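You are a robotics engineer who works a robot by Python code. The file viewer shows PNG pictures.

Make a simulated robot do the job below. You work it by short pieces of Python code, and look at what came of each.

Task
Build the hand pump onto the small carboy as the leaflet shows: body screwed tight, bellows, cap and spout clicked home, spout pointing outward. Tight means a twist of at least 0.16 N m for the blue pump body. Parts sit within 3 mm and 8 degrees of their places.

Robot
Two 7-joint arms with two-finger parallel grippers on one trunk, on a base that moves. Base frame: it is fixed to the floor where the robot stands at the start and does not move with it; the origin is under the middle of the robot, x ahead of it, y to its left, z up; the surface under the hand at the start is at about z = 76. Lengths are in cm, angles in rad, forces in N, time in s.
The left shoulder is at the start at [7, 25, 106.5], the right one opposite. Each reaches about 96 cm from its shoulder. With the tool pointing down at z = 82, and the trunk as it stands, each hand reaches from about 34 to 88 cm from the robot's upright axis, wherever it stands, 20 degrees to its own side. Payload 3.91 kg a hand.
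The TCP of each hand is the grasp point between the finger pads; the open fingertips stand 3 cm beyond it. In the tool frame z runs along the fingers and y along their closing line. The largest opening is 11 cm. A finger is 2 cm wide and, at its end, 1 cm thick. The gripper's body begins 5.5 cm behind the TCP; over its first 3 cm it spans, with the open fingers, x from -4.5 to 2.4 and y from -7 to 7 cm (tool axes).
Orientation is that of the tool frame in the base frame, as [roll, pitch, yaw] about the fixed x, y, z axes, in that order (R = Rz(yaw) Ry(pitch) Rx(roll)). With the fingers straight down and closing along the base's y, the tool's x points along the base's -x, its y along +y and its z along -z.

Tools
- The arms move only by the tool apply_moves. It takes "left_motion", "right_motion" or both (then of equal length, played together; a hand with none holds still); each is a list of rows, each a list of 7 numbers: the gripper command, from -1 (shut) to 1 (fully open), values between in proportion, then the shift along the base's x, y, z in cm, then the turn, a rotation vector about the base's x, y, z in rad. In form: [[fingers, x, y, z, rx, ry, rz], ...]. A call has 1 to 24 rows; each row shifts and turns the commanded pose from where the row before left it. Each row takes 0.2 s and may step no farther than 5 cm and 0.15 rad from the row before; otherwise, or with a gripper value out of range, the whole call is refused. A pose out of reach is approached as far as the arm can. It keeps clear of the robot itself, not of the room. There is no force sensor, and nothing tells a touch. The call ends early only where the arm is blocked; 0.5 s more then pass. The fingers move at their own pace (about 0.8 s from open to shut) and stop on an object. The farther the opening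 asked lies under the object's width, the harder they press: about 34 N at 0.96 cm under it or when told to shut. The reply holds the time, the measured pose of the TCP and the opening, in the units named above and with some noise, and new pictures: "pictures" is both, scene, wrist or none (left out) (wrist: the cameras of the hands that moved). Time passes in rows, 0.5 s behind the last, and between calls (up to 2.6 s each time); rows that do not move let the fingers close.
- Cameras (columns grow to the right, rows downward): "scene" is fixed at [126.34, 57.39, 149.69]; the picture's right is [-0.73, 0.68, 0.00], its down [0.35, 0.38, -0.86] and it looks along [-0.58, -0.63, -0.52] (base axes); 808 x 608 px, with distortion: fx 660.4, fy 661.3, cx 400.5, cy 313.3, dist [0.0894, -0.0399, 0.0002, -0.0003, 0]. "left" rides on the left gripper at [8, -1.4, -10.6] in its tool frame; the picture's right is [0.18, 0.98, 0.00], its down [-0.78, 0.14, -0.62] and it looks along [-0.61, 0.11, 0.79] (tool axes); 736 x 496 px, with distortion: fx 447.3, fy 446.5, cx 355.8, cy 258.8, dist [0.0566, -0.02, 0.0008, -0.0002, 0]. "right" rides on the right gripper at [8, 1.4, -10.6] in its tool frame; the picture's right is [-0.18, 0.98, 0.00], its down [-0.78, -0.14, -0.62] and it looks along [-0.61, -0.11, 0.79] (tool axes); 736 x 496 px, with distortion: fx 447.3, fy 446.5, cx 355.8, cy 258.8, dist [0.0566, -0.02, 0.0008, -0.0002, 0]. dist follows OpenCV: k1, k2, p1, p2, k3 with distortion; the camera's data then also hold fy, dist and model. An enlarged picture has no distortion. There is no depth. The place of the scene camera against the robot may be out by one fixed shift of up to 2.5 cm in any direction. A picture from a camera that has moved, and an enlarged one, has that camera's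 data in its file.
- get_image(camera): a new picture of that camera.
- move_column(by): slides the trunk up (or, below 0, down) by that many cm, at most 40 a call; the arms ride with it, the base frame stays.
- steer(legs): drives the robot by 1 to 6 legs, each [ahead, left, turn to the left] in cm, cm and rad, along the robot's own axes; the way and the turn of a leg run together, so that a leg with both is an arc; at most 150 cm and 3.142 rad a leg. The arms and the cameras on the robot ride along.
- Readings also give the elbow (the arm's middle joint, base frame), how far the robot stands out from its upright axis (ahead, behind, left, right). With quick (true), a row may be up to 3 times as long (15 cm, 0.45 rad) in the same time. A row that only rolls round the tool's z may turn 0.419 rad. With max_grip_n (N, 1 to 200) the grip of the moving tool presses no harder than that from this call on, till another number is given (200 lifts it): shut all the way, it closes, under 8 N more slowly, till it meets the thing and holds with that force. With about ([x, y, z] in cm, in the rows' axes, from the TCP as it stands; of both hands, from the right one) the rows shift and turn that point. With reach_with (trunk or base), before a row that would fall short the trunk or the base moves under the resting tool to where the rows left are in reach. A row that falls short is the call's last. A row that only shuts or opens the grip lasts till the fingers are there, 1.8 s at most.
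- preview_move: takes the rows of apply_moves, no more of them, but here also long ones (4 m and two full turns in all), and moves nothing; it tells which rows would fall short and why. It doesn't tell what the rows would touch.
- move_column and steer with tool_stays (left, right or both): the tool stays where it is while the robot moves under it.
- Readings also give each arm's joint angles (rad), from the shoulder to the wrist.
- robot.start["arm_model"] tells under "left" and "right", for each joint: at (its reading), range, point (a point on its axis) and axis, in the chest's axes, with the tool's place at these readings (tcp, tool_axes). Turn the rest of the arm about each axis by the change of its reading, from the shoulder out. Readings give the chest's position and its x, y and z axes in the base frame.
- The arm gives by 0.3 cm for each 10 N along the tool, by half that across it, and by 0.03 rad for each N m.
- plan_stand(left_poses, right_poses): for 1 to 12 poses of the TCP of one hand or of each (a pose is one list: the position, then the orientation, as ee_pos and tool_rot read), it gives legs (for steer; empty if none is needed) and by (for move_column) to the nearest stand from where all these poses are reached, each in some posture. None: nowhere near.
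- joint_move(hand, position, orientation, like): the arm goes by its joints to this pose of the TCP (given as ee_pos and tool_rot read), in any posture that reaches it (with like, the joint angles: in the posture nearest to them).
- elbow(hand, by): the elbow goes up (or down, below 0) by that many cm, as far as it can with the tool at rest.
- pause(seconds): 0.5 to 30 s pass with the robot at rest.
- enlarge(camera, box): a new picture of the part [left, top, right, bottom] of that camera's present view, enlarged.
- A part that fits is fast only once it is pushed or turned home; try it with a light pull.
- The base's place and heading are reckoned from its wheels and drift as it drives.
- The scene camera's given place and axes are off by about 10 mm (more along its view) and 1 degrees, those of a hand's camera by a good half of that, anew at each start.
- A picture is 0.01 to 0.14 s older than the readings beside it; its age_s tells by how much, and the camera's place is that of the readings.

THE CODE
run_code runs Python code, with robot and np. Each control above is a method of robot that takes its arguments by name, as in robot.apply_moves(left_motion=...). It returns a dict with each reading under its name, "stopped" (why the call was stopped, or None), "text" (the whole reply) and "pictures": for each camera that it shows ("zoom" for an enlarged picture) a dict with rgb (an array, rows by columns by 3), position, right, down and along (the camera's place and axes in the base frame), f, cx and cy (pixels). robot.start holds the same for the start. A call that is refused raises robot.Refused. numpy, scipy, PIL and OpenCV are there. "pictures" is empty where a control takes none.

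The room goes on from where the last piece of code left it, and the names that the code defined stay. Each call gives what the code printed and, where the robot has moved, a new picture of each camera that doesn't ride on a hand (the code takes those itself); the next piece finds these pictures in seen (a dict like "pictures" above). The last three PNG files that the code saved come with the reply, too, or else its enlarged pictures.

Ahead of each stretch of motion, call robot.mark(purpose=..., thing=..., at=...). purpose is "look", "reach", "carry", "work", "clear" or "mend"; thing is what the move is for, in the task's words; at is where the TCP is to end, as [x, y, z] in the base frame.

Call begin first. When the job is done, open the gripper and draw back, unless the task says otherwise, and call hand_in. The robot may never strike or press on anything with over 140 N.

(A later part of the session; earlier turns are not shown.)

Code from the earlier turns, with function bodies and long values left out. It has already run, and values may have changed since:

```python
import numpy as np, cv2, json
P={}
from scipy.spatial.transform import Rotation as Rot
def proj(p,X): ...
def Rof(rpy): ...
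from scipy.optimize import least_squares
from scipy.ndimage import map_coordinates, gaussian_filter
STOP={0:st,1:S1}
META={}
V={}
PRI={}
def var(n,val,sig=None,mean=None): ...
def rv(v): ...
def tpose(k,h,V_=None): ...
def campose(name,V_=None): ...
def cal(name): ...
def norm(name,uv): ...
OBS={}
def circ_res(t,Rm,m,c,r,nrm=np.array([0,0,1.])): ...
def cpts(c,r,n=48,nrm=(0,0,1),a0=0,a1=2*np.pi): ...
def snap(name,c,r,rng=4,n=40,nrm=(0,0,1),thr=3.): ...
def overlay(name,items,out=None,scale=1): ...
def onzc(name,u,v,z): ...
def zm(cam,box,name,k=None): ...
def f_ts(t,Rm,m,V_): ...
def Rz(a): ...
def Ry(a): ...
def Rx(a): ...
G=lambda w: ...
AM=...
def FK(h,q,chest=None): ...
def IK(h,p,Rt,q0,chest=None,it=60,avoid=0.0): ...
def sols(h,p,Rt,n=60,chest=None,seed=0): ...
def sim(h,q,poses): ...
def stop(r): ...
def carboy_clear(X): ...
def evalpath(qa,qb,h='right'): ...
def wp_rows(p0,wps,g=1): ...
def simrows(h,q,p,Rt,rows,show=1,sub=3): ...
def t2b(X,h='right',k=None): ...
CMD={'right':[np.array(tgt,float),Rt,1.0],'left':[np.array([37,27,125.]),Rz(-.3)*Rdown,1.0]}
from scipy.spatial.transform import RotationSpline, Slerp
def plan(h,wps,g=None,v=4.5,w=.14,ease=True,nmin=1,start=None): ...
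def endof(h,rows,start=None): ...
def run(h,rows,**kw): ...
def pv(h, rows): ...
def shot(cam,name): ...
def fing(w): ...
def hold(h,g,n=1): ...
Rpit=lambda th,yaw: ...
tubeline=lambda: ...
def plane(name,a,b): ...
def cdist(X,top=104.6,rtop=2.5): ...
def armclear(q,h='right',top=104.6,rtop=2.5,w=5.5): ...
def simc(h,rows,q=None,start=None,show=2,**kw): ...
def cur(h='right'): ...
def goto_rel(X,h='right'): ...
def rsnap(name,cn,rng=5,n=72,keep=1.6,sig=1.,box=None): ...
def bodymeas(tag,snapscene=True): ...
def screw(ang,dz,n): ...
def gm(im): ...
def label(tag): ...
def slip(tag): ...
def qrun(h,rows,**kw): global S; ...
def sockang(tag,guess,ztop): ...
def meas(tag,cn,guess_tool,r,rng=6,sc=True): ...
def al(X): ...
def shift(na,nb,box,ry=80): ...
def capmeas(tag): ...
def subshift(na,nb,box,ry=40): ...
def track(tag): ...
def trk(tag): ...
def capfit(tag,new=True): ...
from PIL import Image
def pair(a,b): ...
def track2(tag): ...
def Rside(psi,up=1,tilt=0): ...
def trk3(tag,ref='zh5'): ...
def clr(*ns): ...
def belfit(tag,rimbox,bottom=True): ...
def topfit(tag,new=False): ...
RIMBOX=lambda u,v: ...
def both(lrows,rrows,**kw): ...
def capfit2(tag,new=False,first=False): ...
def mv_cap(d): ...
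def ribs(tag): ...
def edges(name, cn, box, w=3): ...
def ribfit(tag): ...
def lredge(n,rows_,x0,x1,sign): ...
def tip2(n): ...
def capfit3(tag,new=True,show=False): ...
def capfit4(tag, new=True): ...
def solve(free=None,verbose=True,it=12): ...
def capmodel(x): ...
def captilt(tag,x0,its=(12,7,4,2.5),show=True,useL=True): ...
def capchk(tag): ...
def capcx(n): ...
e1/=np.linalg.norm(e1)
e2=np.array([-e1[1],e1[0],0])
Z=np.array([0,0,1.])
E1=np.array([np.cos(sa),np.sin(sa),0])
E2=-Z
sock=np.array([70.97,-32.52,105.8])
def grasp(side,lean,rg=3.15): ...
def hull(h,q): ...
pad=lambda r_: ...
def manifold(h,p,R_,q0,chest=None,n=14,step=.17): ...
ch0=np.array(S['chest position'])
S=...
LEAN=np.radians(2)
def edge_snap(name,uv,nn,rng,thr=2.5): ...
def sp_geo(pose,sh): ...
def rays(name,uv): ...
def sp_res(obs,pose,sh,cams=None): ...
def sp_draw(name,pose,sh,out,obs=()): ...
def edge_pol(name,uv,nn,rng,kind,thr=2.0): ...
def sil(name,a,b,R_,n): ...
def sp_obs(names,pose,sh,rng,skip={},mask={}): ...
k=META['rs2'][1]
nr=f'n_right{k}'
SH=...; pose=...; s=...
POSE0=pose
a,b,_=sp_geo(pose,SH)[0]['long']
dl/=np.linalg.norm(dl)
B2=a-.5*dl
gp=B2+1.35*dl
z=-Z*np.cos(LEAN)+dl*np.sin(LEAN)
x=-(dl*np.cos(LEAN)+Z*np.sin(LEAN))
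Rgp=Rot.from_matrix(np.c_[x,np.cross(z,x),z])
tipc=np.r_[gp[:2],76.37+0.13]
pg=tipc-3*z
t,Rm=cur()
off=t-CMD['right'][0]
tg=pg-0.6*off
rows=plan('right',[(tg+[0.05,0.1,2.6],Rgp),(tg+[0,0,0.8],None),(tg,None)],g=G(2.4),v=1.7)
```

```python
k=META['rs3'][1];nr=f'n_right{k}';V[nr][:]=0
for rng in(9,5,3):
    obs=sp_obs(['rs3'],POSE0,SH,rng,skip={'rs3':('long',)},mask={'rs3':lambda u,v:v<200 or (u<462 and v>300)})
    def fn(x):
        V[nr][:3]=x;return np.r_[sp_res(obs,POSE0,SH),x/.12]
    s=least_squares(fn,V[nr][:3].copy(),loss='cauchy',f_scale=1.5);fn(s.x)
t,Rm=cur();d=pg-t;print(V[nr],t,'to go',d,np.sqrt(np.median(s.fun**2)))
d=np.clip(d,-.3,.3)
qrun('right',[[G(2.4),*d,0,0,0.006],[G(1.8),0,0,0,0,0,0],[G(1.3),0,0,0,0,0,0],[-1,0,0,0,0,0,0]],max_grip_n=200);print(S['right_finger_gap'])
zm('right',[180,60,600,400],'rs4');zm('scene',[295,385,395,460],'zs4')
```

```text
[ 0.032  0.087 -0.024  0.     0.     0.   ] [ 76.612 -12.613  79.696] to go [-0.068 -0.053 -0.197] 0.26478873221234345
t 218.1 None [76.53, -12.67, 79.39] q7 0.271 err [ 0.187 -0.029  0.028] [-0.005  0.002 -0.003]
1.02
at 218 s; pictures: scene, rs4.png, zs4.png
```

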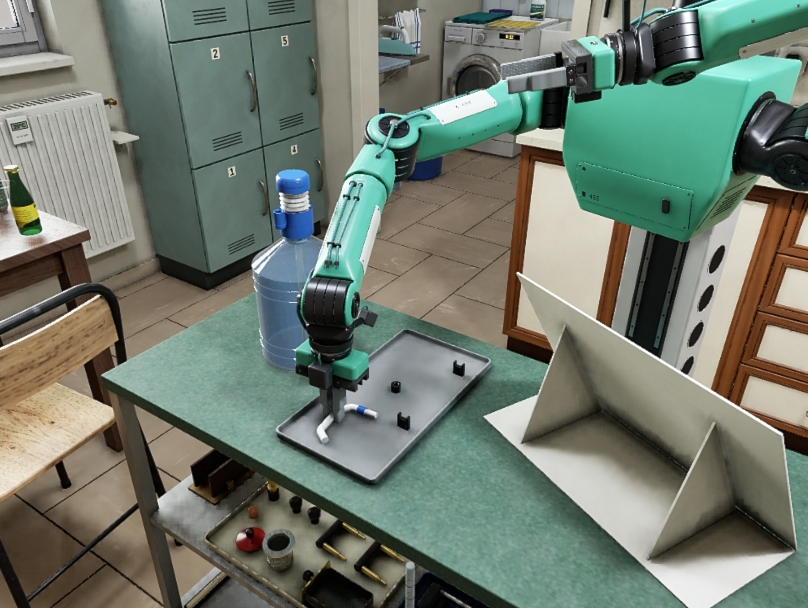

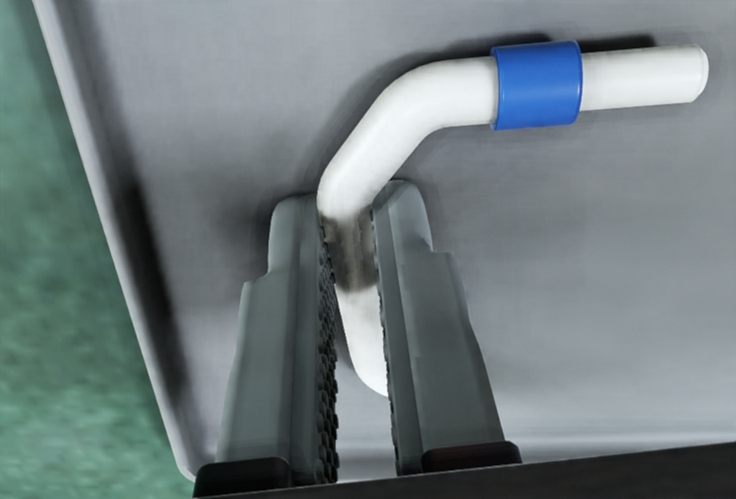

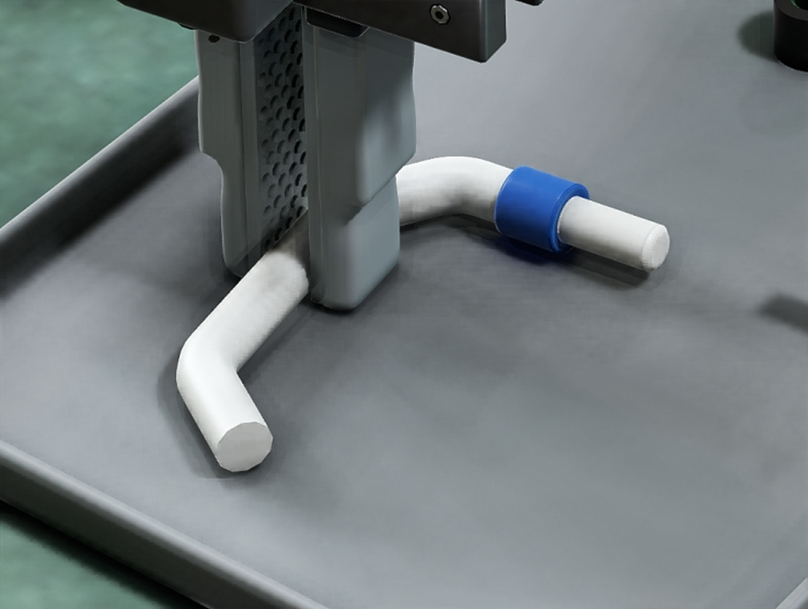

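```python
k=META['rs4'][1];nr=f'n_right{k}';V[nr][:]=0;pose=POSE0
for rng in(8,5,3):
    obs=sp_obs(['zs4','rs4'],pose,SH,rng,skip={'rs4':('long','tip')},mask={'rs4':lambda u,v:v<195,'zs4':lambda u,v:u>408 or (u<290 and v>285)})
    p_,R0=pose
    def fn(x):
        V[nr][:3]=x[6:9];ps=(p_+x[:3],rv(x[3:6])@R0);t,Rm=tpose(k,'right');a,b,_=sp_geo(ps,SH)[0]['long'];g_=Rm.T@(a+(b-a)*.2-t)
        return np.r_[sp_res(obs,ps,SH),x[6:9]/.1,g_[1]/.04]
    s=least_squares(fn,np.r_[np.zeros(6),V[nr][:3]],loss='cauchy',f_scale=1.5);x=s.x;fn(x);pose=(p_+x[:3],rv(x[3:6])@R0)
t,Rm=tpose(k,'right');HP=(Rm.T@(pose[0]-t),Rm.T@pose[1]);print(V[nr],HP[0],HP[1].round(3),np.sqrt(np.median(s.fun**2)),[Rm.T@(q-t) for q in sp_geo(pose,SH)[0]['long'][:2]])
Rsp=np.c_[E1,E2,np.cross(E1,E2)]
def tool_for(pe_,Rs=Rsp):
    Rt=Rs@HP[1].T;return pe_-Rt@HP[0],Rot.from_matrix(Rt)
ph,Rh=tool_for(sock+[0,0,1.3]+1.3*E1);print(ph,Rh.as_matrix().round(2))
c0=np.array([54,5.4,104.]);c1=onzc('s_now',783,432,104);c2=onzc('s_now',485,416,76.2);print('board',c1,c2)
bdir=(c1-c0)/np.linalg.norm(c1-c0);bn=np.array([-bdir[1],bdir[0],0]);bn*=-np.sign(bn[0])
BOARD=np.array([c0+a*bdir+b*(bn*13-Z*28) for a in np.linspace(0,20,11) for b in np.linspace(0,1,15)])
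p0,R0_,_=CMD['right'];sl=Slerp([0,1],Rot.concatenate([R0_,Rh]))
wps=[(p0+[0.1,0.4,2.5],None),(np.array([77,-10.8,88]),sl(.06)),(np.array([77,-11.5,97.]),sl(.27)),(np.array([76.8,-16,107.]),sl(.62)),(np.array([76,-22,112.8]),sl(.92)),(ph,Rh)]
rows=plan('right',wps,v=3.8,w=.13);print(len(rows))
q=np.array(S['right_joint angles']);e=CMD['right']
for i,r_ in enumerate(rows):
    q,_,_=simrows('right',q,e[0],e[1],[r_],show=0);e=endof('right',[r_],e)
    if i%2==1 or i==len(rows)-1:
        M=manifold('right',e[0],e[1],q,step=.3,n=16);cl=np.array([armclear(m,'right',111.2,2.9,1.2) for m in M]);j=cl[:,0].argmin()
        bd=min(min(np.linalg.norm(BOARD-a,axis=1).min()-ra for a,ra in hull('right',m)[0]) for m in M)
        print(i,e[0].round(1),q.round(2),'q3 range',round(M[0][2],2),round(M[-1][2],2),'worst',cl.min(0),'at q3',round(M[j][2],2),'board',round(bd,1))
pv('right',rows)
```

```text
[-0.044  0.005 -0.024  0.     0.     0.   ] [2.773 6.74  1.965] [[-0.997 -0.073 -0.037]
 [-0.071  0.996 -0.052]
 [ 0.041 -0.049 -0.998]] 0.19883568336557822 [array([ 0.777, -0.006,  2.393]), array([-3.732, -0.002,  2.562])]
[ 74.776 -29.161 113.513] [[-0.96 -0.06  0.26]
 [-0.26 -0.07 -0.96]
 [ 0.07 -1.    0.05]]
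board [ 64.366  46.29  104.   ] [57.281  4.115 76.2  ]
17
1 [ 76.8 -11.4  84.9] [ 1.56  0.19 -1.99  0.89  1.78 -1.23  0.31] q3 range -2.55 0.4 worst [ 3.6  9.1  8.9 13.6] at q3 -0.59 board 11.3
3 [ 77.  -10.9  91.8] [ 1.68  0.14 -2.05  0.93  1.72 -1.35  0.4 ] q3 range -2.56 0.22 worst [ 6.5 11.  13.  13.7] at q3 -1.65 board 9.4
5 [ 77.  -11.6  97.8] [ 1.79  0.07 -2.13  0.95  1.65 -1.49  0.46] q3 range -2.56 -0.88 worst [ 8.5 15.4 17.3 12.7] at q3 -1.35 board 15.6
7 [ 76.9 -13.3 102.5] [ 1.86  0.02 -2.22  0.96  1.57 -1.6   0.48] q3 range -2.56 -1.35 worst [ 9.6 16.9 19.3 12.6] at q3 -1.37 board 16.8
9 [ 76.8 -15.6 106.4] [ 1.92 -0.01 -2.32  1.    1.48 -1.69  0.48] q3 range -2.56 -1.7 worst [11.5 17.  18.9 12.8] at q3 -1.7 board 17.3
11 [ 76.6 -18.  109.9] [ 1.97 -0.04 -2.43  1.04  1.38 -1.77  0.49] q3 range -2.56 -1.99 worst [14.2 17.2 17.9 12.4] at q3 -1.99 board 17.1
13 [ 76.1 -21.3 112.6] [ 2.   -0.04 -2.53  1.11  1.25 -1.83  0.51] q3 range -2.56 -2.24 worst [15.2 14.7 15.4  9.8] at q3 -2.24 board 16.8
15 [ 75.  -27.8 113.5] [ 2.01  0.1  -2.53  1.25  1.05 -1.91  0.54] q3 range -2.56 -2.37 worst [11.6  7.8  9.2  5.3] at q3 -2.37 board 18.6
16 [ 74.8 -29.2 113.5] [ 2.01  0.12 -2.54  1.28  1.02 -1.91  0.54] q3 range -2.56 -2.39 worst [10.6  6.3  7.9  4.8] at q3 -2.39 board 19.2
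every row is in reach
at 218 s; pictures: scene
```

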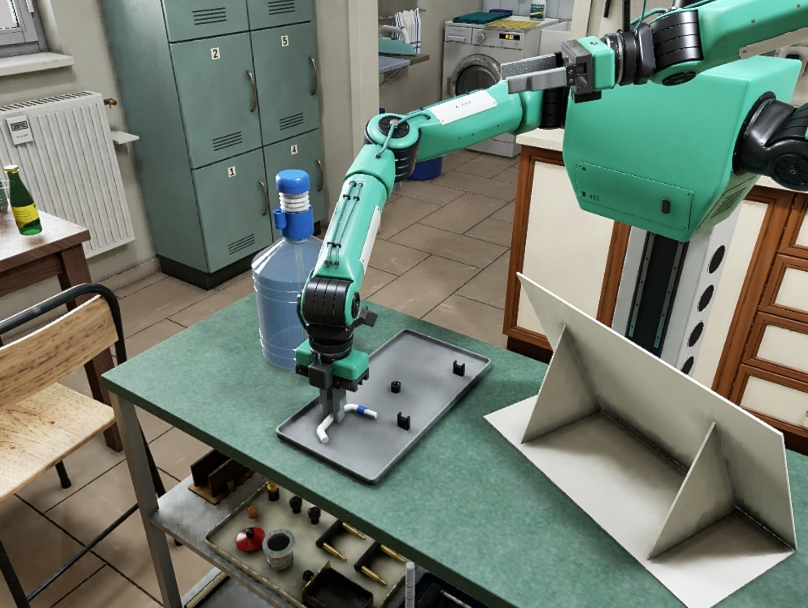

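```python
ps_,Rs_=tool_for(sock-[0,0,2.6]);rg=AM['right']['rg']
for dz in(0,-5,-10,-15):
    _S=S;S=dict(S);S['chest position']=ch0+[0,0,dz]
    M=manifold('right',ps_,Rs_,[2.01,0.12,-2.5,1.28,1.02,-1.91,0.54],step=.05,n=15);b=max(M,key=lambda q:np.minimum(q-rg[:,0],rg[:,1]-q).min())
    print(dz,'high',b.round(2),round(np.minimum(b-rg[:,0],rg[:,1]-b).min(),3),np.linalg.norm(FK('right',b)[0]-ps_).round(2));S=_S
qlow,e_,el=IK('right',ph,Rh,[0.86,-0.06,-0.3,1.29,-1.42,-1.68,-0.57],None,200);print('low hover',qlow.round(2),el.round(0))
# joint path from a lifted pose to the low-elbow posture
def spoutpts(x,Rm):
    sg_=sp_geo((x+Rm@HP[0],Rm@HP[1]),SH)[0];return np.array([a+(b-a)*s for a,b,_ in sg_.values() for s in(0,.5,1)])
for lift,hov in (((77,-10.5,90),(76,-23,114)),((77,-9,92),(76.5,-21,114))):
    qa,_,_=IK('right',np.array(lift,float),CMD['right'][1],[1.6,0.15,-2.0,0.93,1.75,-1.3,0.35],None,200);qb,_,_=IK('right',np.array(hov,float),Rh,qlow,None,200);print(qa.round(2),qb.round(2))
    for s in np.linspace(0,1,9):
        q=qa+(qb-qa)*s;x,Rm,J,Pn=FK('right',q)
        print('  ',x.round(1),Pn[3].round(0),Pn[5].round(0),armclear(q,'right',111.2,2.9,1.2),'spout',(cdist(spoutpts(x,Rm),111.2,2.9).min()-.6).round(1),'board',round(min(np.linalg.norm(BOARD-a,axis=1).min()-ra for a,ra in hull('right',q)[0]),1))
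```

```text
0 high [ 1.95  0.15 -2.51  1.32  0.97 -1.96  0.6 ] 0.049 0.0
-5 high [ 2.03  0.16 -2.5   1.34  0.98 -1.96  0.54] 0.051 0.0
-10 high [ 2.11  0.17 -2.49  1.34  0.99 -1.95  0.46] 0.059 0.0
-15 high [ 2.18  0.17 -2.48  1.32  0.99 -1.93  0.38] 0.074 0.0
low hover [ 0.91 -0.05 -0.32  1.28 -1.41 -1.64 -0.67] [ 40. -22.  94.]
[ 1.61  0.2  -1.93  0.9   1.82 -1.29  0.3 ] [ 0.98 -0.15 -0.35  1.14 -1.45 -1.7  -0.61]
   [ 77.  -10.5  90. ] [ 47. -31. 118.] [ 76. -11. 109.] [ 4.6  9.8 10.6 14.6] spout 15.0 board 21.5
   [78.6 -7.5 90.7] [ 47. -29. 115.] [ 75.  -5. 109.] [ 7.4 14.7 12.3 18.1] spout 17.5 board 17.6
   [80.8 -5.  93.1] [ 47. -28. 112.] [ 73.  -1. 110.] [ 9.3 19.6 14.5 21.7] spout 20.1 board 14.3
   [83.  -3.6 97.1] [ 47. -26. 109.] [ 71.   1. 111.] [11.  23.4 16.8 24.3] spout 22.0 board 12.0
   [ 84.4  -4.  101.9] [ 46. -24. 107.] [ 70.   3. 113.] [11.5 24.7 18.5 25.2] spout 22.5 board 10.7
   [ 84.8  -6.6 106.8] [ 45. -23. 104.] [ 70.   3. 114.] [11.2 23.6 19.6 24.5] spout 21.2 board 10.2
   [ 83.6 -11.3 110.8] [ 44. -21. 101.] [ 70.   1. 115.] [11.6 21.  17.9 22.4] spout 18.0 board 10.1
   [ 80.6 -17.1 113.2] [ 43. -20.  99.] [ 70.  -1. 115.] [12.2 17.3 15.6 16.6] spout 14.1 board 10.5
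   [ 76. -23. 114.] [ 41. -18.  96.] [ 71.  -5. 113.] [12.3 12.5 13.7  8.5] spout 6.3 board 11.5
[ 1.63  0.18 -1.92  0.89  1.83 -1.32  0.31] [ 1.   -0.18 -0.36  1.08 -1.46 -1.72 -0.59]
   [77. -9. 92.] [ 47. -30. 119.] [ 76.  -9. 111.] [ 6.3 11.3 12.8 16. ] spout 16.4 board 20.3
   [78.8 -6.3 92.6] [ 47. -28. 116.] [ 75.  -4. 111.] [ 8.4 16.1 14.3 19.3] spout 18.7 board 17.3
   [81.  -4.  94.9] [ 47. -27. 113.] [ 73.  -0. 112.] [10.  20.9 16.3 22.6] spout 21.1 board 14.2
   [83.1 -2.8 98.7] [ 47. -25. 110.] [ 72.   3. 113.] [11.6 24.7 18.4 25. ] spout 22.7 board 12.0
   [ 84.5  -3.3 103.2] [ 46. -23. 108.] [ 71.   4. 114.] [12.5 25.9 20.  26. ] spout 23.3 board 10.8
   [ 84.8  -5.9 107.7] [ 45. -22. 105.] [ 70.   4. 115.] [12.1 24.8 20.9 25.3] spout 22.1 board 9.9
   [ 83.6 -10.3 111.3] [ 44. -20. 102.] [ 70.   3. 115.] [12.4 22.3 19.3 23.2] spout 19.0 board 9.5
   [ 80.8 -15.7 113.4] [ 43. -19. 100.] [ 71.   0. 115.] [13.2 18.7 17.2 17.8] spout 15.2 board 9.6
   [ 76.5 -21.  114. ] [ 41. -17.  97.] [ 71.  -3. 113.] [13.5 14.6 15.6 10.2] spout 8.1 board 10.2
at 218 s; pictures: none, as the robot has not moved
```

```python
ph,Rh=tool_for(sock+[0,0,1.4]+2.0*E1)
robot.mark(purpose='carry',thing='spout',at=[float(x) for x in tool_for(sock-[0,0,2.2])[0]])
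p0=CMD['right'][0].copy()
rows=plan('right',[(p0+[0.05,0.3,2.0],None),(np.array([77,-9.8,91.]),None)],v=3.2)
run('right',rows);zm('right',[180,60,600,400],'rs5');print('in hand',subshift('rs4','rs5',(400,30,715,140),15),S['right_finger_gap'])
qa=np.array(S['right_joint angles']);qb,_,_=IK('right',ph,Rh,qlow,None,200);worst=[]
for s in np.linspace(0,1,21):
    q=qa+(qb-qa)*s;x,Rm,J,Pn=FK('right',q);worst.append(np.r_[armclear(q,'right',111.2,2.9,1.2),cdist(spoutpts(x,Rm),111.2,2.9).min()-.6,min(np.linalg.norm(BOARD-a,axis=1).min()-ra for a,ra in hull('right',q)[0])])
worst=np.array(worst);print(worst.min(0).round(1),worst.argmin(0))
if worst.min()>2 and S['right_finger_gap']>0.9:
    r=robot.joint_move(hand='right',position=[float(x) for x in ph],orientation=[float(x) for x in Rh.as_euler('xyz')],like=[float(x) for x in qb]);stop(r);CMD['right']=[ph.copy(),Rh,-1]
    print(np.array(r['right_ee_pos'])-ph,(Rof(r['right_tool_rot'])*Rh.inv()).as_rotvec())
    zm('scene',[205,150,325,240],'zt1');zm('right',[260,0,680,340],'rt1');zm('left',[250,100,550,350],'lt1')
```

```text
t 220.1 stopped None
left [51.25, 1.12, 129.86] [3.138, -1.397, -0.781] gap 7.62 q [2.663, 0.597, -2.231, 2.267, 0.319, -0.457, -1.012] elb [23.53, 46.24, 146.3]
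right [77.12, -10.03, 90.96] [-3.137, 0.031, -2.78] gap 1.02 q [1.635, 0.201, -1.937, 0.918, 1.824, -1.3, 0.316] elb [46.6, -30.88, 118.43]
cmd [77.  -9.8 91. ] err [ 0.12 -0.23 -0.04] [-0.006  0.002 -0.003]
in hand [0.06 0.16 0.64] 1.02
[ 5.6  6.7  7.9  5.5  2.5 11.6] [ 0 20 20 20 20 11]
t 222.2 stopped None
left [51.29, 1.11, 129.84] [3.138, -1.397, -0.78] gap 7.62 q [2.674, 0.595, -2.232, 2.262, 0.328, -0.449, -1.014] elb [23.16, 46.22, 145.75]
right [75.51, -29.05, 113.52] [-1.519, -0.078, -2.877] gap 1.02 q [1.946, 0.201, -2.375, 1.258, 0.836, -1.998, 0.452] elb [44.1, -31.53, 129.43]
[ 0.052 -0.046 -0.093] [-0.003  0.004  0.   ]
at 222 s; pictures: scene, zt1.png, rt1.png, lt1.png
```

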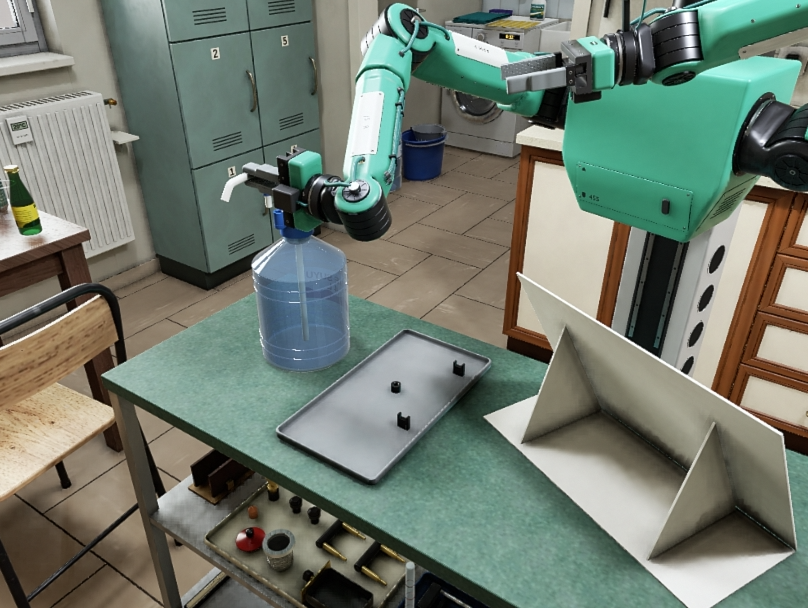

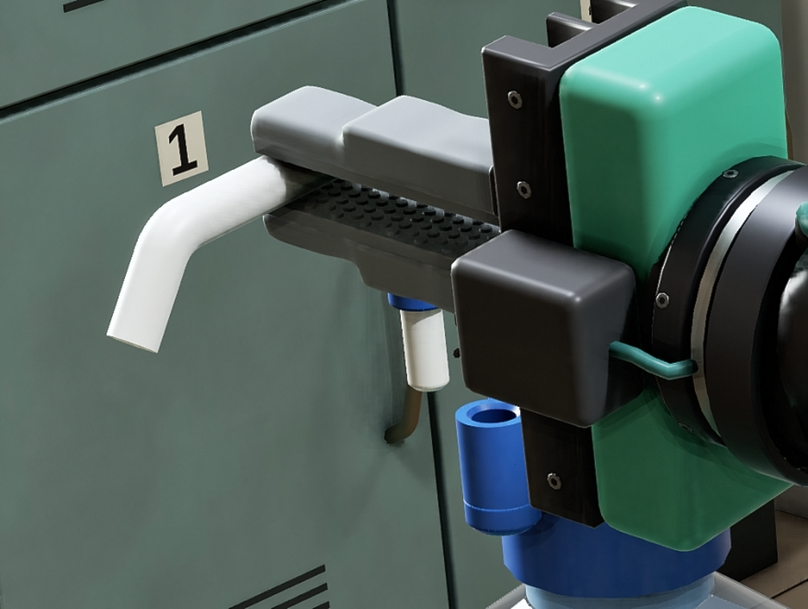

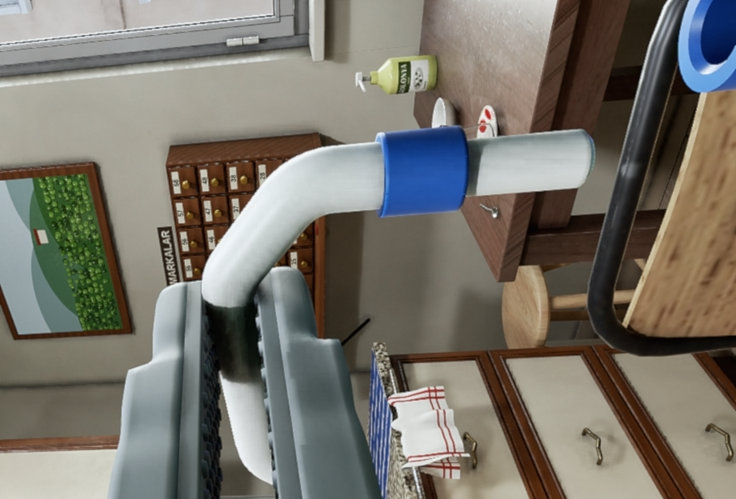

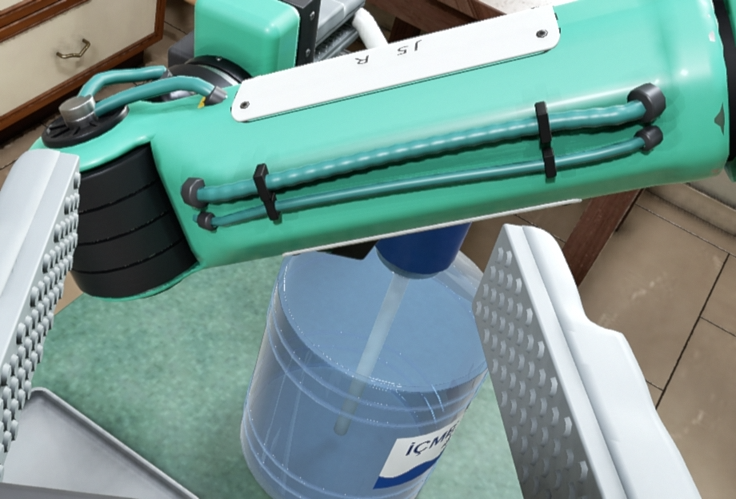

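```python
r=robot.get_image(camera='right');P['rfull']=r['pictures']['right'];Image.fromarray(P['rfull']['rgb']).save('o3.png')
zm('scene',[245,150,345,235],'zt1b');print('socket vs before',subshift('zh1','zt1b',(238,420,300,575),8))
ps_,Rs_=tool_for(sock-[0,0,2.7]);p1,_=tool_for(sock+[0,0,0.4])
rows=plan('right',[(p1,None),(ps_,None)],v=1.0);pv('right',rows);simc('right',rows,top=111.2,rtop=2.9,w=1.2)
print(S["right joints allow a turn about the tool's z of"] if "right joints allow a turn about the tool's z of" in S else '')
```

```text
socket vs before [-0.09 -0.01  0.95]
every row is in reach
0 [ 74.939 -29.123 113.501] [ 1.946  0.202 -2.389  1.266  0.851 -1.992  0.469] [ 44. -31. 130.] 0.0 [10.6  6.4  7.9  4.9]
2 [ 73.509 -29.453 112.598] [ 1.973  0.2   -2.439  1.331  0.908 -1.992  0.534] [ 44. -31. 131.] 0.0 [10.7  5.6  8.   3.3]
4 [ 73.509 -29.453 110.784] [ 1.943  0.196 -2.443  1.323  0.905 -1.992  0.558] [ 44. -31. 130.] 0.0 [10.   5.6  7.9  3.3]
6 [ 73.509 -29.453 109.513] [ 1.922  0.193 -2.446  1.317  0.903 -1.991  0.575] [ 45. -31. 129.] 0.0 [9.5 5.6 7.9 3.3]
at 222 s; pictures: scene, o3.png, zt1b.png
```

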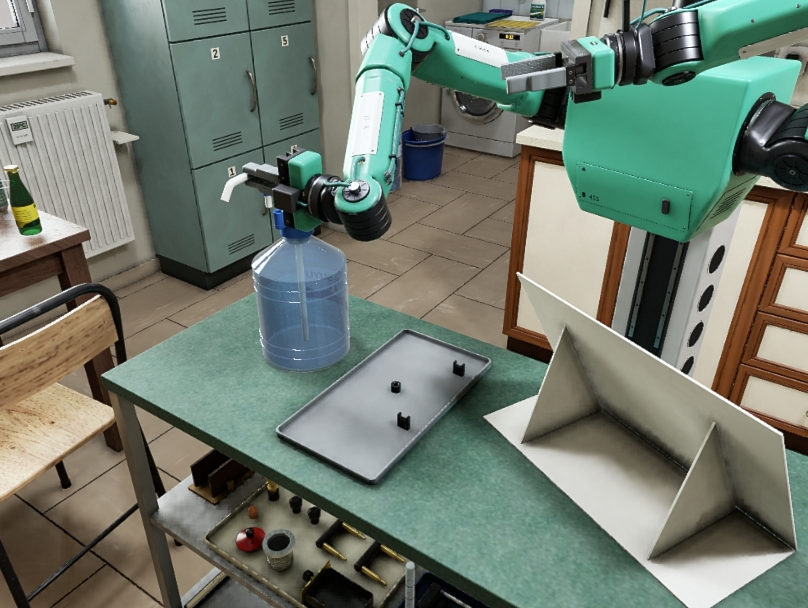

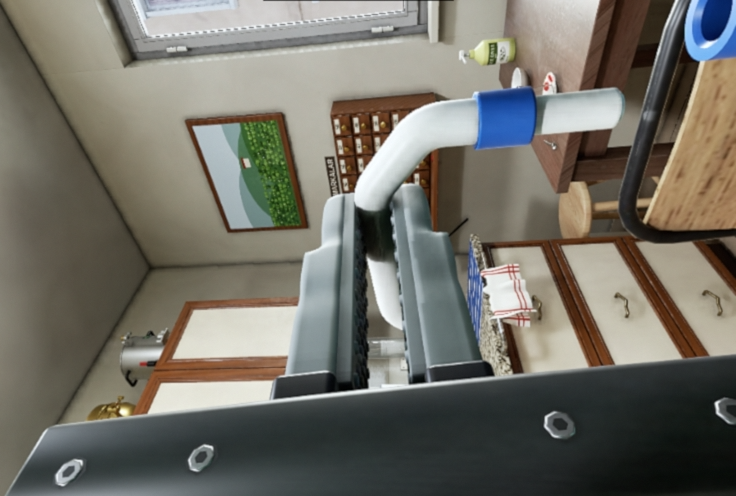

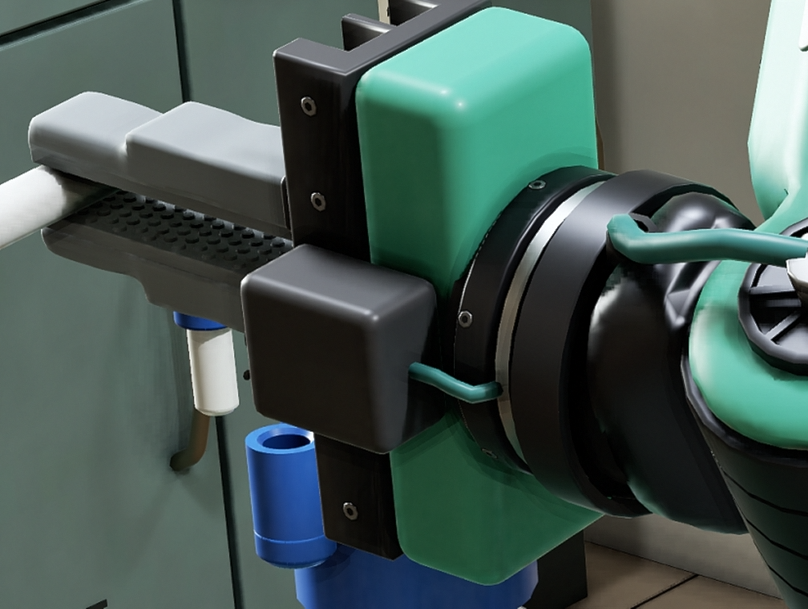

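```python
var('sk',np.r_[sock,0.95]);PRI['sk']=(V['sk'].copy(),np.array([.06,.06,.04,.02]))
var('ski',np.r_[sock,0.62]);PRI['ski']=(V['ski'].copy(),np.array([.06,.06,.04,.03]))
zm('right',[560,0,736,150],'rt1s')
for w in(5,3):
    print(rsnap('zh1','sk',w),rsnap('zm27','sk',w),rsnap('zh1','ski',3));OBS[('zh1','lk')]=(lambda V_:np.r_[(V_['sk'][:3]-V_['ski'][:3])/.01,(np.hypot(*(V_['sk'][:2]-V['bf'][:2]))-3.99)/.02],['sk','ski']);solve(free=['sk','ski'],verbose=False)
clr('zh1','zm27');print(V['sk'],V['ski'],np.degrees(np.arctan2(*(V['sk'][:2]-V['bf'][:2])[::-1])))
SK0=V['sk'].copy()
def world_sp(k,hp=None):
    hp=HP if hp is None else hp;t,Rm=tpose(k,'right');return (t+Rm@hp[0],Rm@hp[1])
def plugfit(tag,zmask,rngs=(9,5,3),rskip=('long','tip'),zskip=('collar','riser','diag','c0','c1'),usesock=True,sbox=lambda u,v:True,show=True,hsig=.02):
    global HP
    z,r_,rs='zt'+tag,'rt'+tag,'rt'+tag+'s';k=META[z][1];nr=f'n_right{k}';HP0=HP;x=np.r_[V[nr],np.zeros(6)]
    hp=lambda x:(HP0[0]+x[6:9],rv(x[9:12])@HP0[1])
    for rng in rngs:
        V[nr][:]=x[:6];ps=world_sp(k,hp(x))
        obs=sp_obs([z,r_],ps,SH,rng,skip={r_:rskip,z:zskip},mask={z:zmask});so=[]
        if usesock:
            for R_ in(V['sk'][3],V['ski'][3]):
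                uv=snap(rs,SK0[:3],R_,rng*(2 if R_>.8 else 1.2),96)
                if len(uv): uv=uv[np.array([bool(sbox(*q)) for q in uv])]
                if len(uv): so.append((R_,norm(rs,uv)))
        def fn(x):
            V[nr][:]=x[:6];t,Rm=campose(rs)
            return np.r_[sp_res(obs,world_sp(k,hp(x)),SH),np.concatenate([circ_res(t,Rm,m,SK0[:3],R_)*P[rs]['f']*.25 for R_,m in so]+[[]]),x[:3]/.12,x[3:6]/.003,x[6:9]/hsig,x[9:12]/(hsig/3)]
        s=least_squares(fn,x,loss='cauchy',f_scale=1.5,x_scale=np.r_[[1]*3,[.1]*3,[1]*3,[.1]*3]);x=s.x;fn(x)
    HP=hp(x);ps=world_sp(k);C=np.linalg.inv(s.jac.T@s.jac)
    print('plug end - socket',(ps[0]-SK0[:3]).round(3),'plug up axis',(-ps[1][:,1]).round(4),'yaw',round(np.degrees(np.arctan2(ps[1][1,0],ps[1][0,0])),2),'\n   hand noise',x[:6].round(3),'in-hand change',x[6:].round(3),'sd',np.sqrt(np.diag(C))[:3].round(3),'med',np.sqrt(np.median(s.fun**2)).round(2),[len(m) for _,m in so])
    if show:
        sp_draw(z,ps,SH,'o1');sp_draw(r_,ps,SH,'o2');overlay(rs,[cpts(SK0[:3],V['sk'][3]),cpts(SK0[:3],V['ski'][3])],'o3')
    return ps
ps=plugfit('1',lambda u,v:u<255 or (395<u<455 and v>318))
```

```text
(57, 69) (55, 69) (72, 72)
(70, 70) (69, 72) (72, 72)
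[ 70.973 -32.535 105.797   0.952] [ 70.972 -32.534 105.798   0.663] 12.803585584821796
plug end - socket [1.988 0.354 1.318] plug up axis [0.002 0.003 1.   ] yaw 13.0 
   hand noise [-0.001 -0.035 -0.006  0.001 -0.003 -0.001] in-hand change [ 0.009 -0.005  0.014  0.    -0.001 -0.002] sd [0.019 0.027 0.012] med 0.22 [57, 61]
at 222 s; pictures: o1.png, o2.png, o3.png
```

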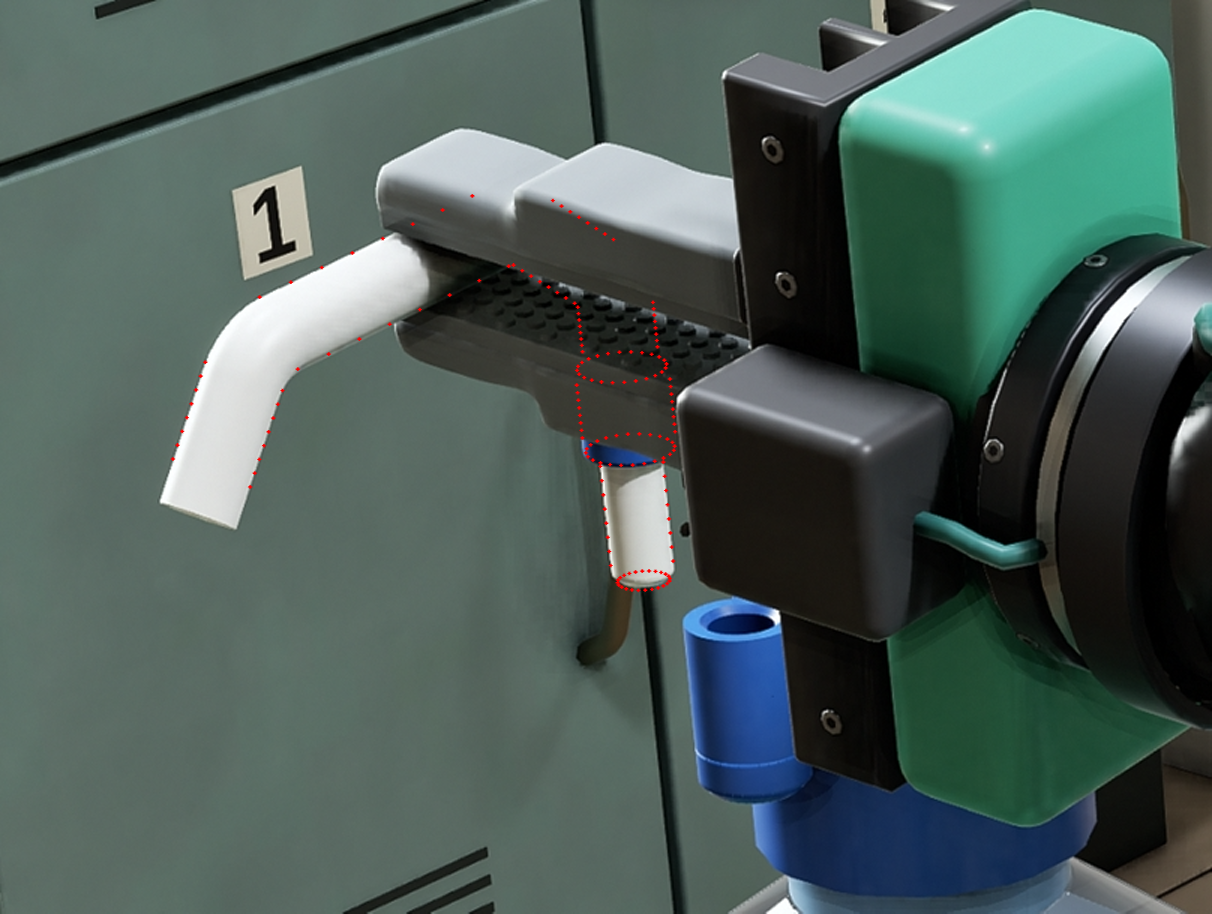

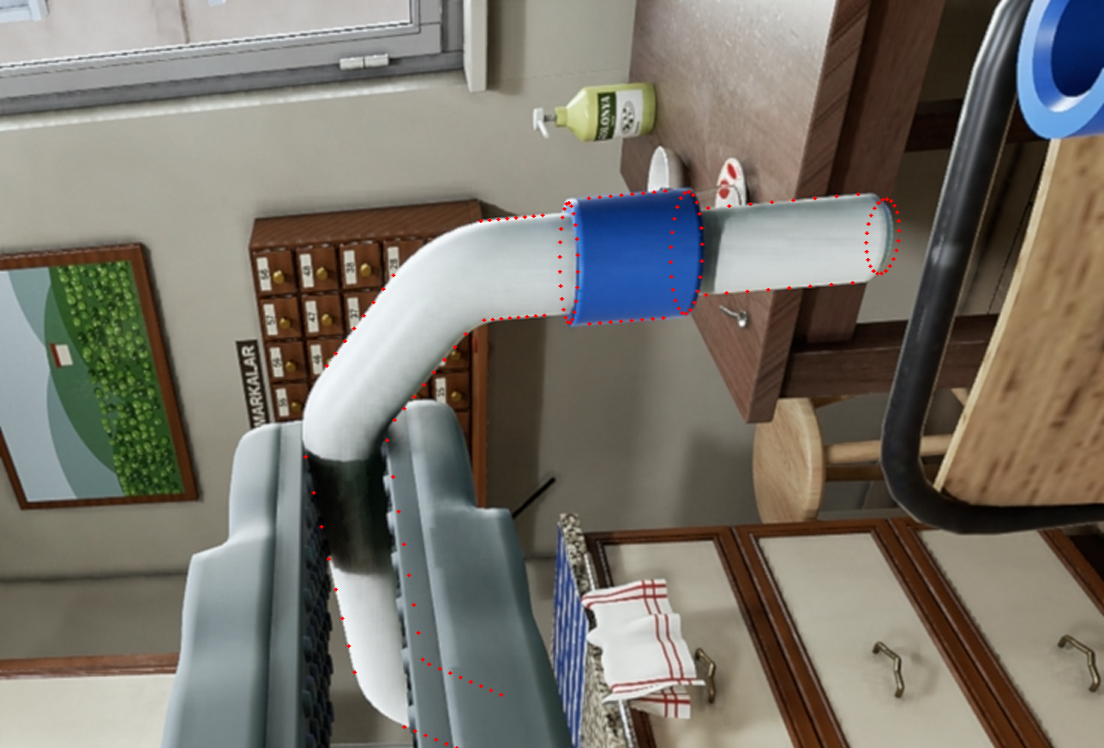

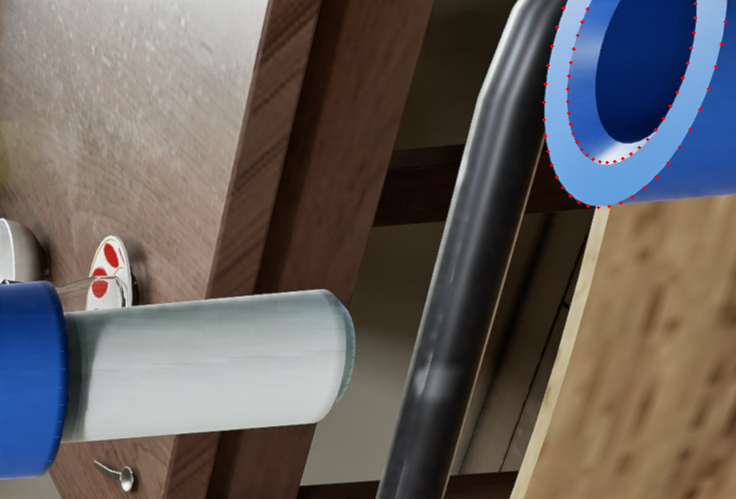

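```python
d=SK0[:3]+[0,0,0.35]+0.05*E1-ps[0];p0=CMD['right'][0].copy()
rows=plan('right',[(p0+d*[.7,.7,.3],None),(p0+d,None)],v=0.7)
run('right',rows)
def snaps(tag): zm('scene',[205,150,325,240],'zt'+tag);zm('right',[260,0,680,340],'rt'+tag);zm('right',[540,20,736,180],'rt'+tag+'s')
snaps('2');k=max(STOP)
pl_=proj(cal('zt2'),world_sp(k)[0]);print(pl_)
ps=plugfit('2',lambda u,v:u<310 or (abs(u-pl_[0])<32 and v>pl_[1]-62),rngs=(7,4,3),sbox=lambda u,v:True)
```

```text
t 223.6 stopped None
left [51.26, 1.11, 129.84] [3.135, -1.398, -0.782] gap 7.62 q [2.667, 0.597, -2.231, 2.264, 0.321, -0.454, -1.014] elb [23.55, 46.32, 146.42]
right [73.54, -29.41, 112.41] [-1.519, -0.078, -2.877] gap 1.02 q [1.965, 0.216, -2.409, 1.344, 0.874, -2.019, 0.524] elb [43.65, -32.27, 130.32]
cmd [ 73.518 -29.347 112.646] err [ 0.022 -0.063 -0.236] [-0.003  0.004  0.   ]
[493.217 404.106]
plug end - socket [ 0.025 -0.038  0.226] plug up axis [0.001 0.004 1.   ] yaw 13.03 
   hand noise [-0.007 -0.058  0.01  -0.    -0.005 -0.   ] in-hand change [ 0.002 -0.003 -0.001 -0.001 -0.    -0.001] sd [0.019 0.023 0.01 ] med 0.18 [79, 96]
at 224 s; pictures: scene, o1.png, o2.png, o3.png
```

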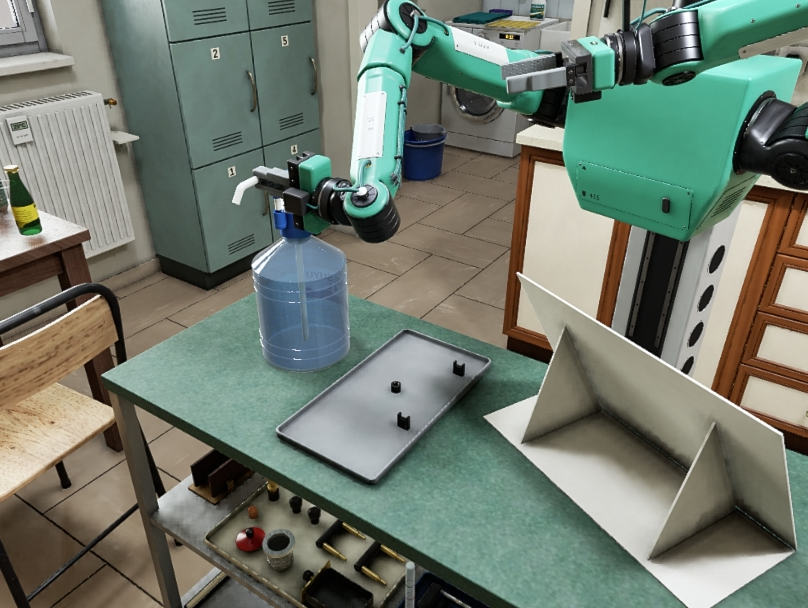

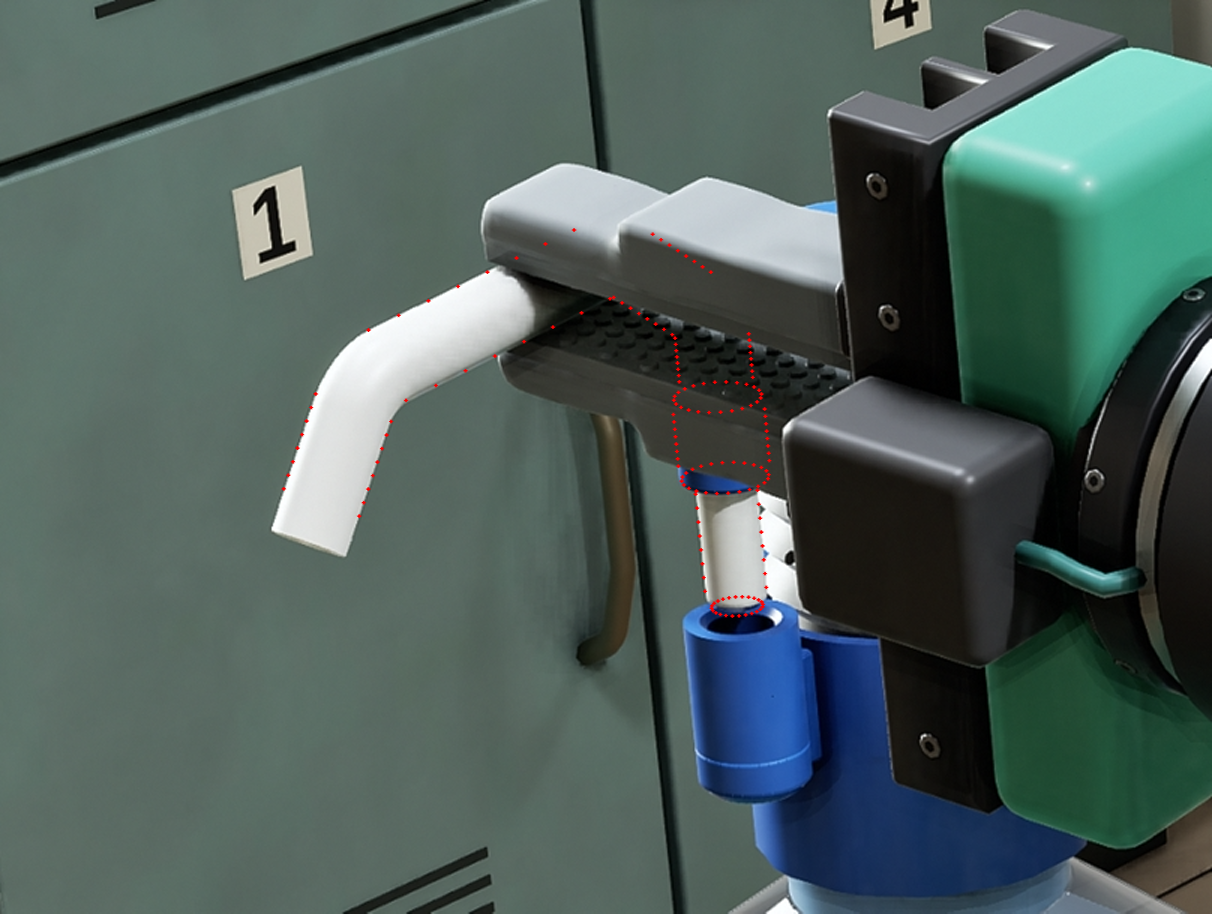

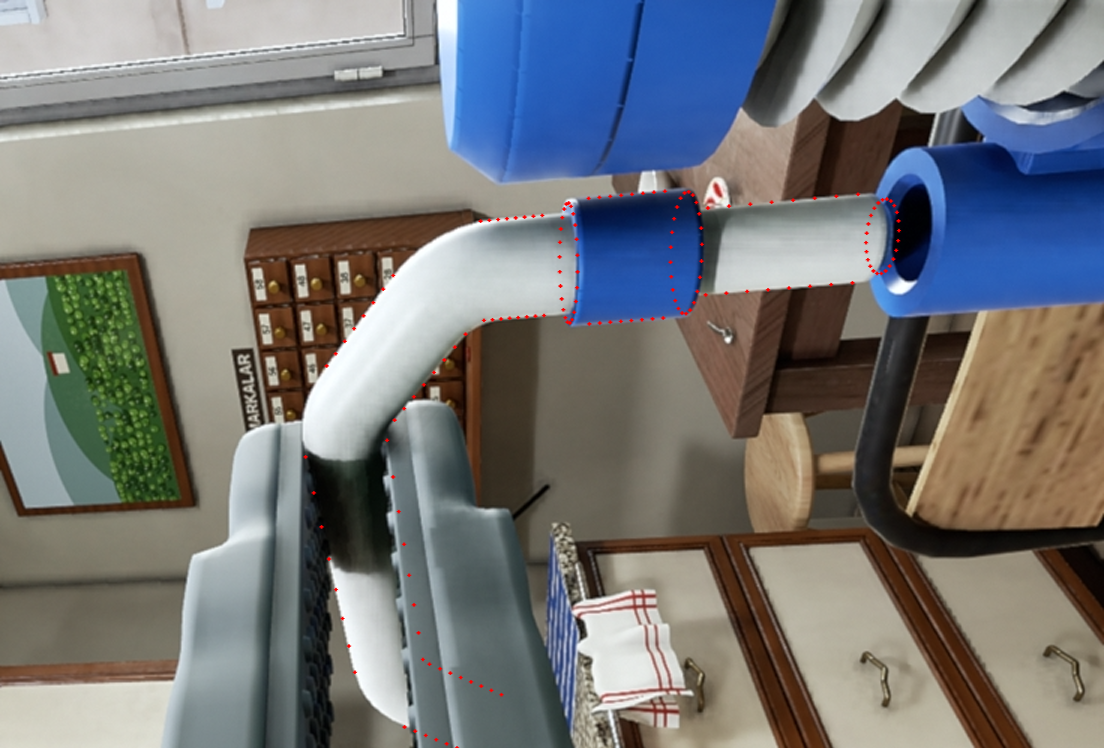

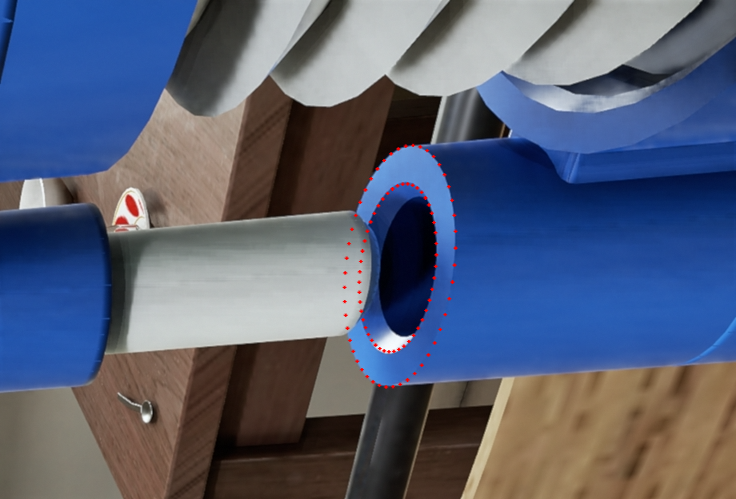

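```python
rows=[[-1,-0.02,0.035,-0.25,0,0,0],[-1,0,0,-0.4,0,0,0],[-1,0,0,-0.55,0,0,0],[-1,0,0,-0.55,0,0,0],[-1,0,0,-0.3,0,0,0]]
qrun('right',rows);print(S['right_joint angles'],S['chest axes'][2],'before',STOP[max(STOP)-1]['chest axes'][2])
def snaps(tag): zm('scene',[205,150,325,240],'zt'+tag);zm('right',[260,0,680,340],'rt'+tag);zm('right',[470,30,666,190],'rt'+tag+'s')
snaps('3');k=max(STOP)
us=proj(cal('rt3s'),SK0[:3]);print(us)
ps=plugfit('3',lambda u,v:u<310,rngs=(7,4,3),rskip=('long','tip','plug','c0'),zskip=('collar','riser','diag','c0','c1','plug'),sbox=lambda u,v:u>us[0]+8 or abs(v-us[1])>100)
```

```text
t 224.8 None [73.63, -29.28, 110.53] q7 0.545 err [ 0.132  0.032 -0.066] [-0.001  0.004 -0.003]
[1.929, 0.211, -2.405, 1.328, 0.867, -2.023, 0.545] [0.0035, 0.0001, 1.0] before [0.0039, 0.0004, 1.0]
[318.552 238.876]
plug end - socket [ 0.063  0.073 -1.659] plug up axis [-0.007 -0.002  1.   ] yaw 12.63 
   hand noise [-0.088 -0.1    0.037  0.001 -0.013 -0.001] in-hand change [ 0.006  0.005  0.006 -0.002  0.003  0.001] sd [0.028 0.044 0.017] med 0.18 [61, 40]
at 225 s; pictures: scene, o1.png, o2.png, o3.png
```

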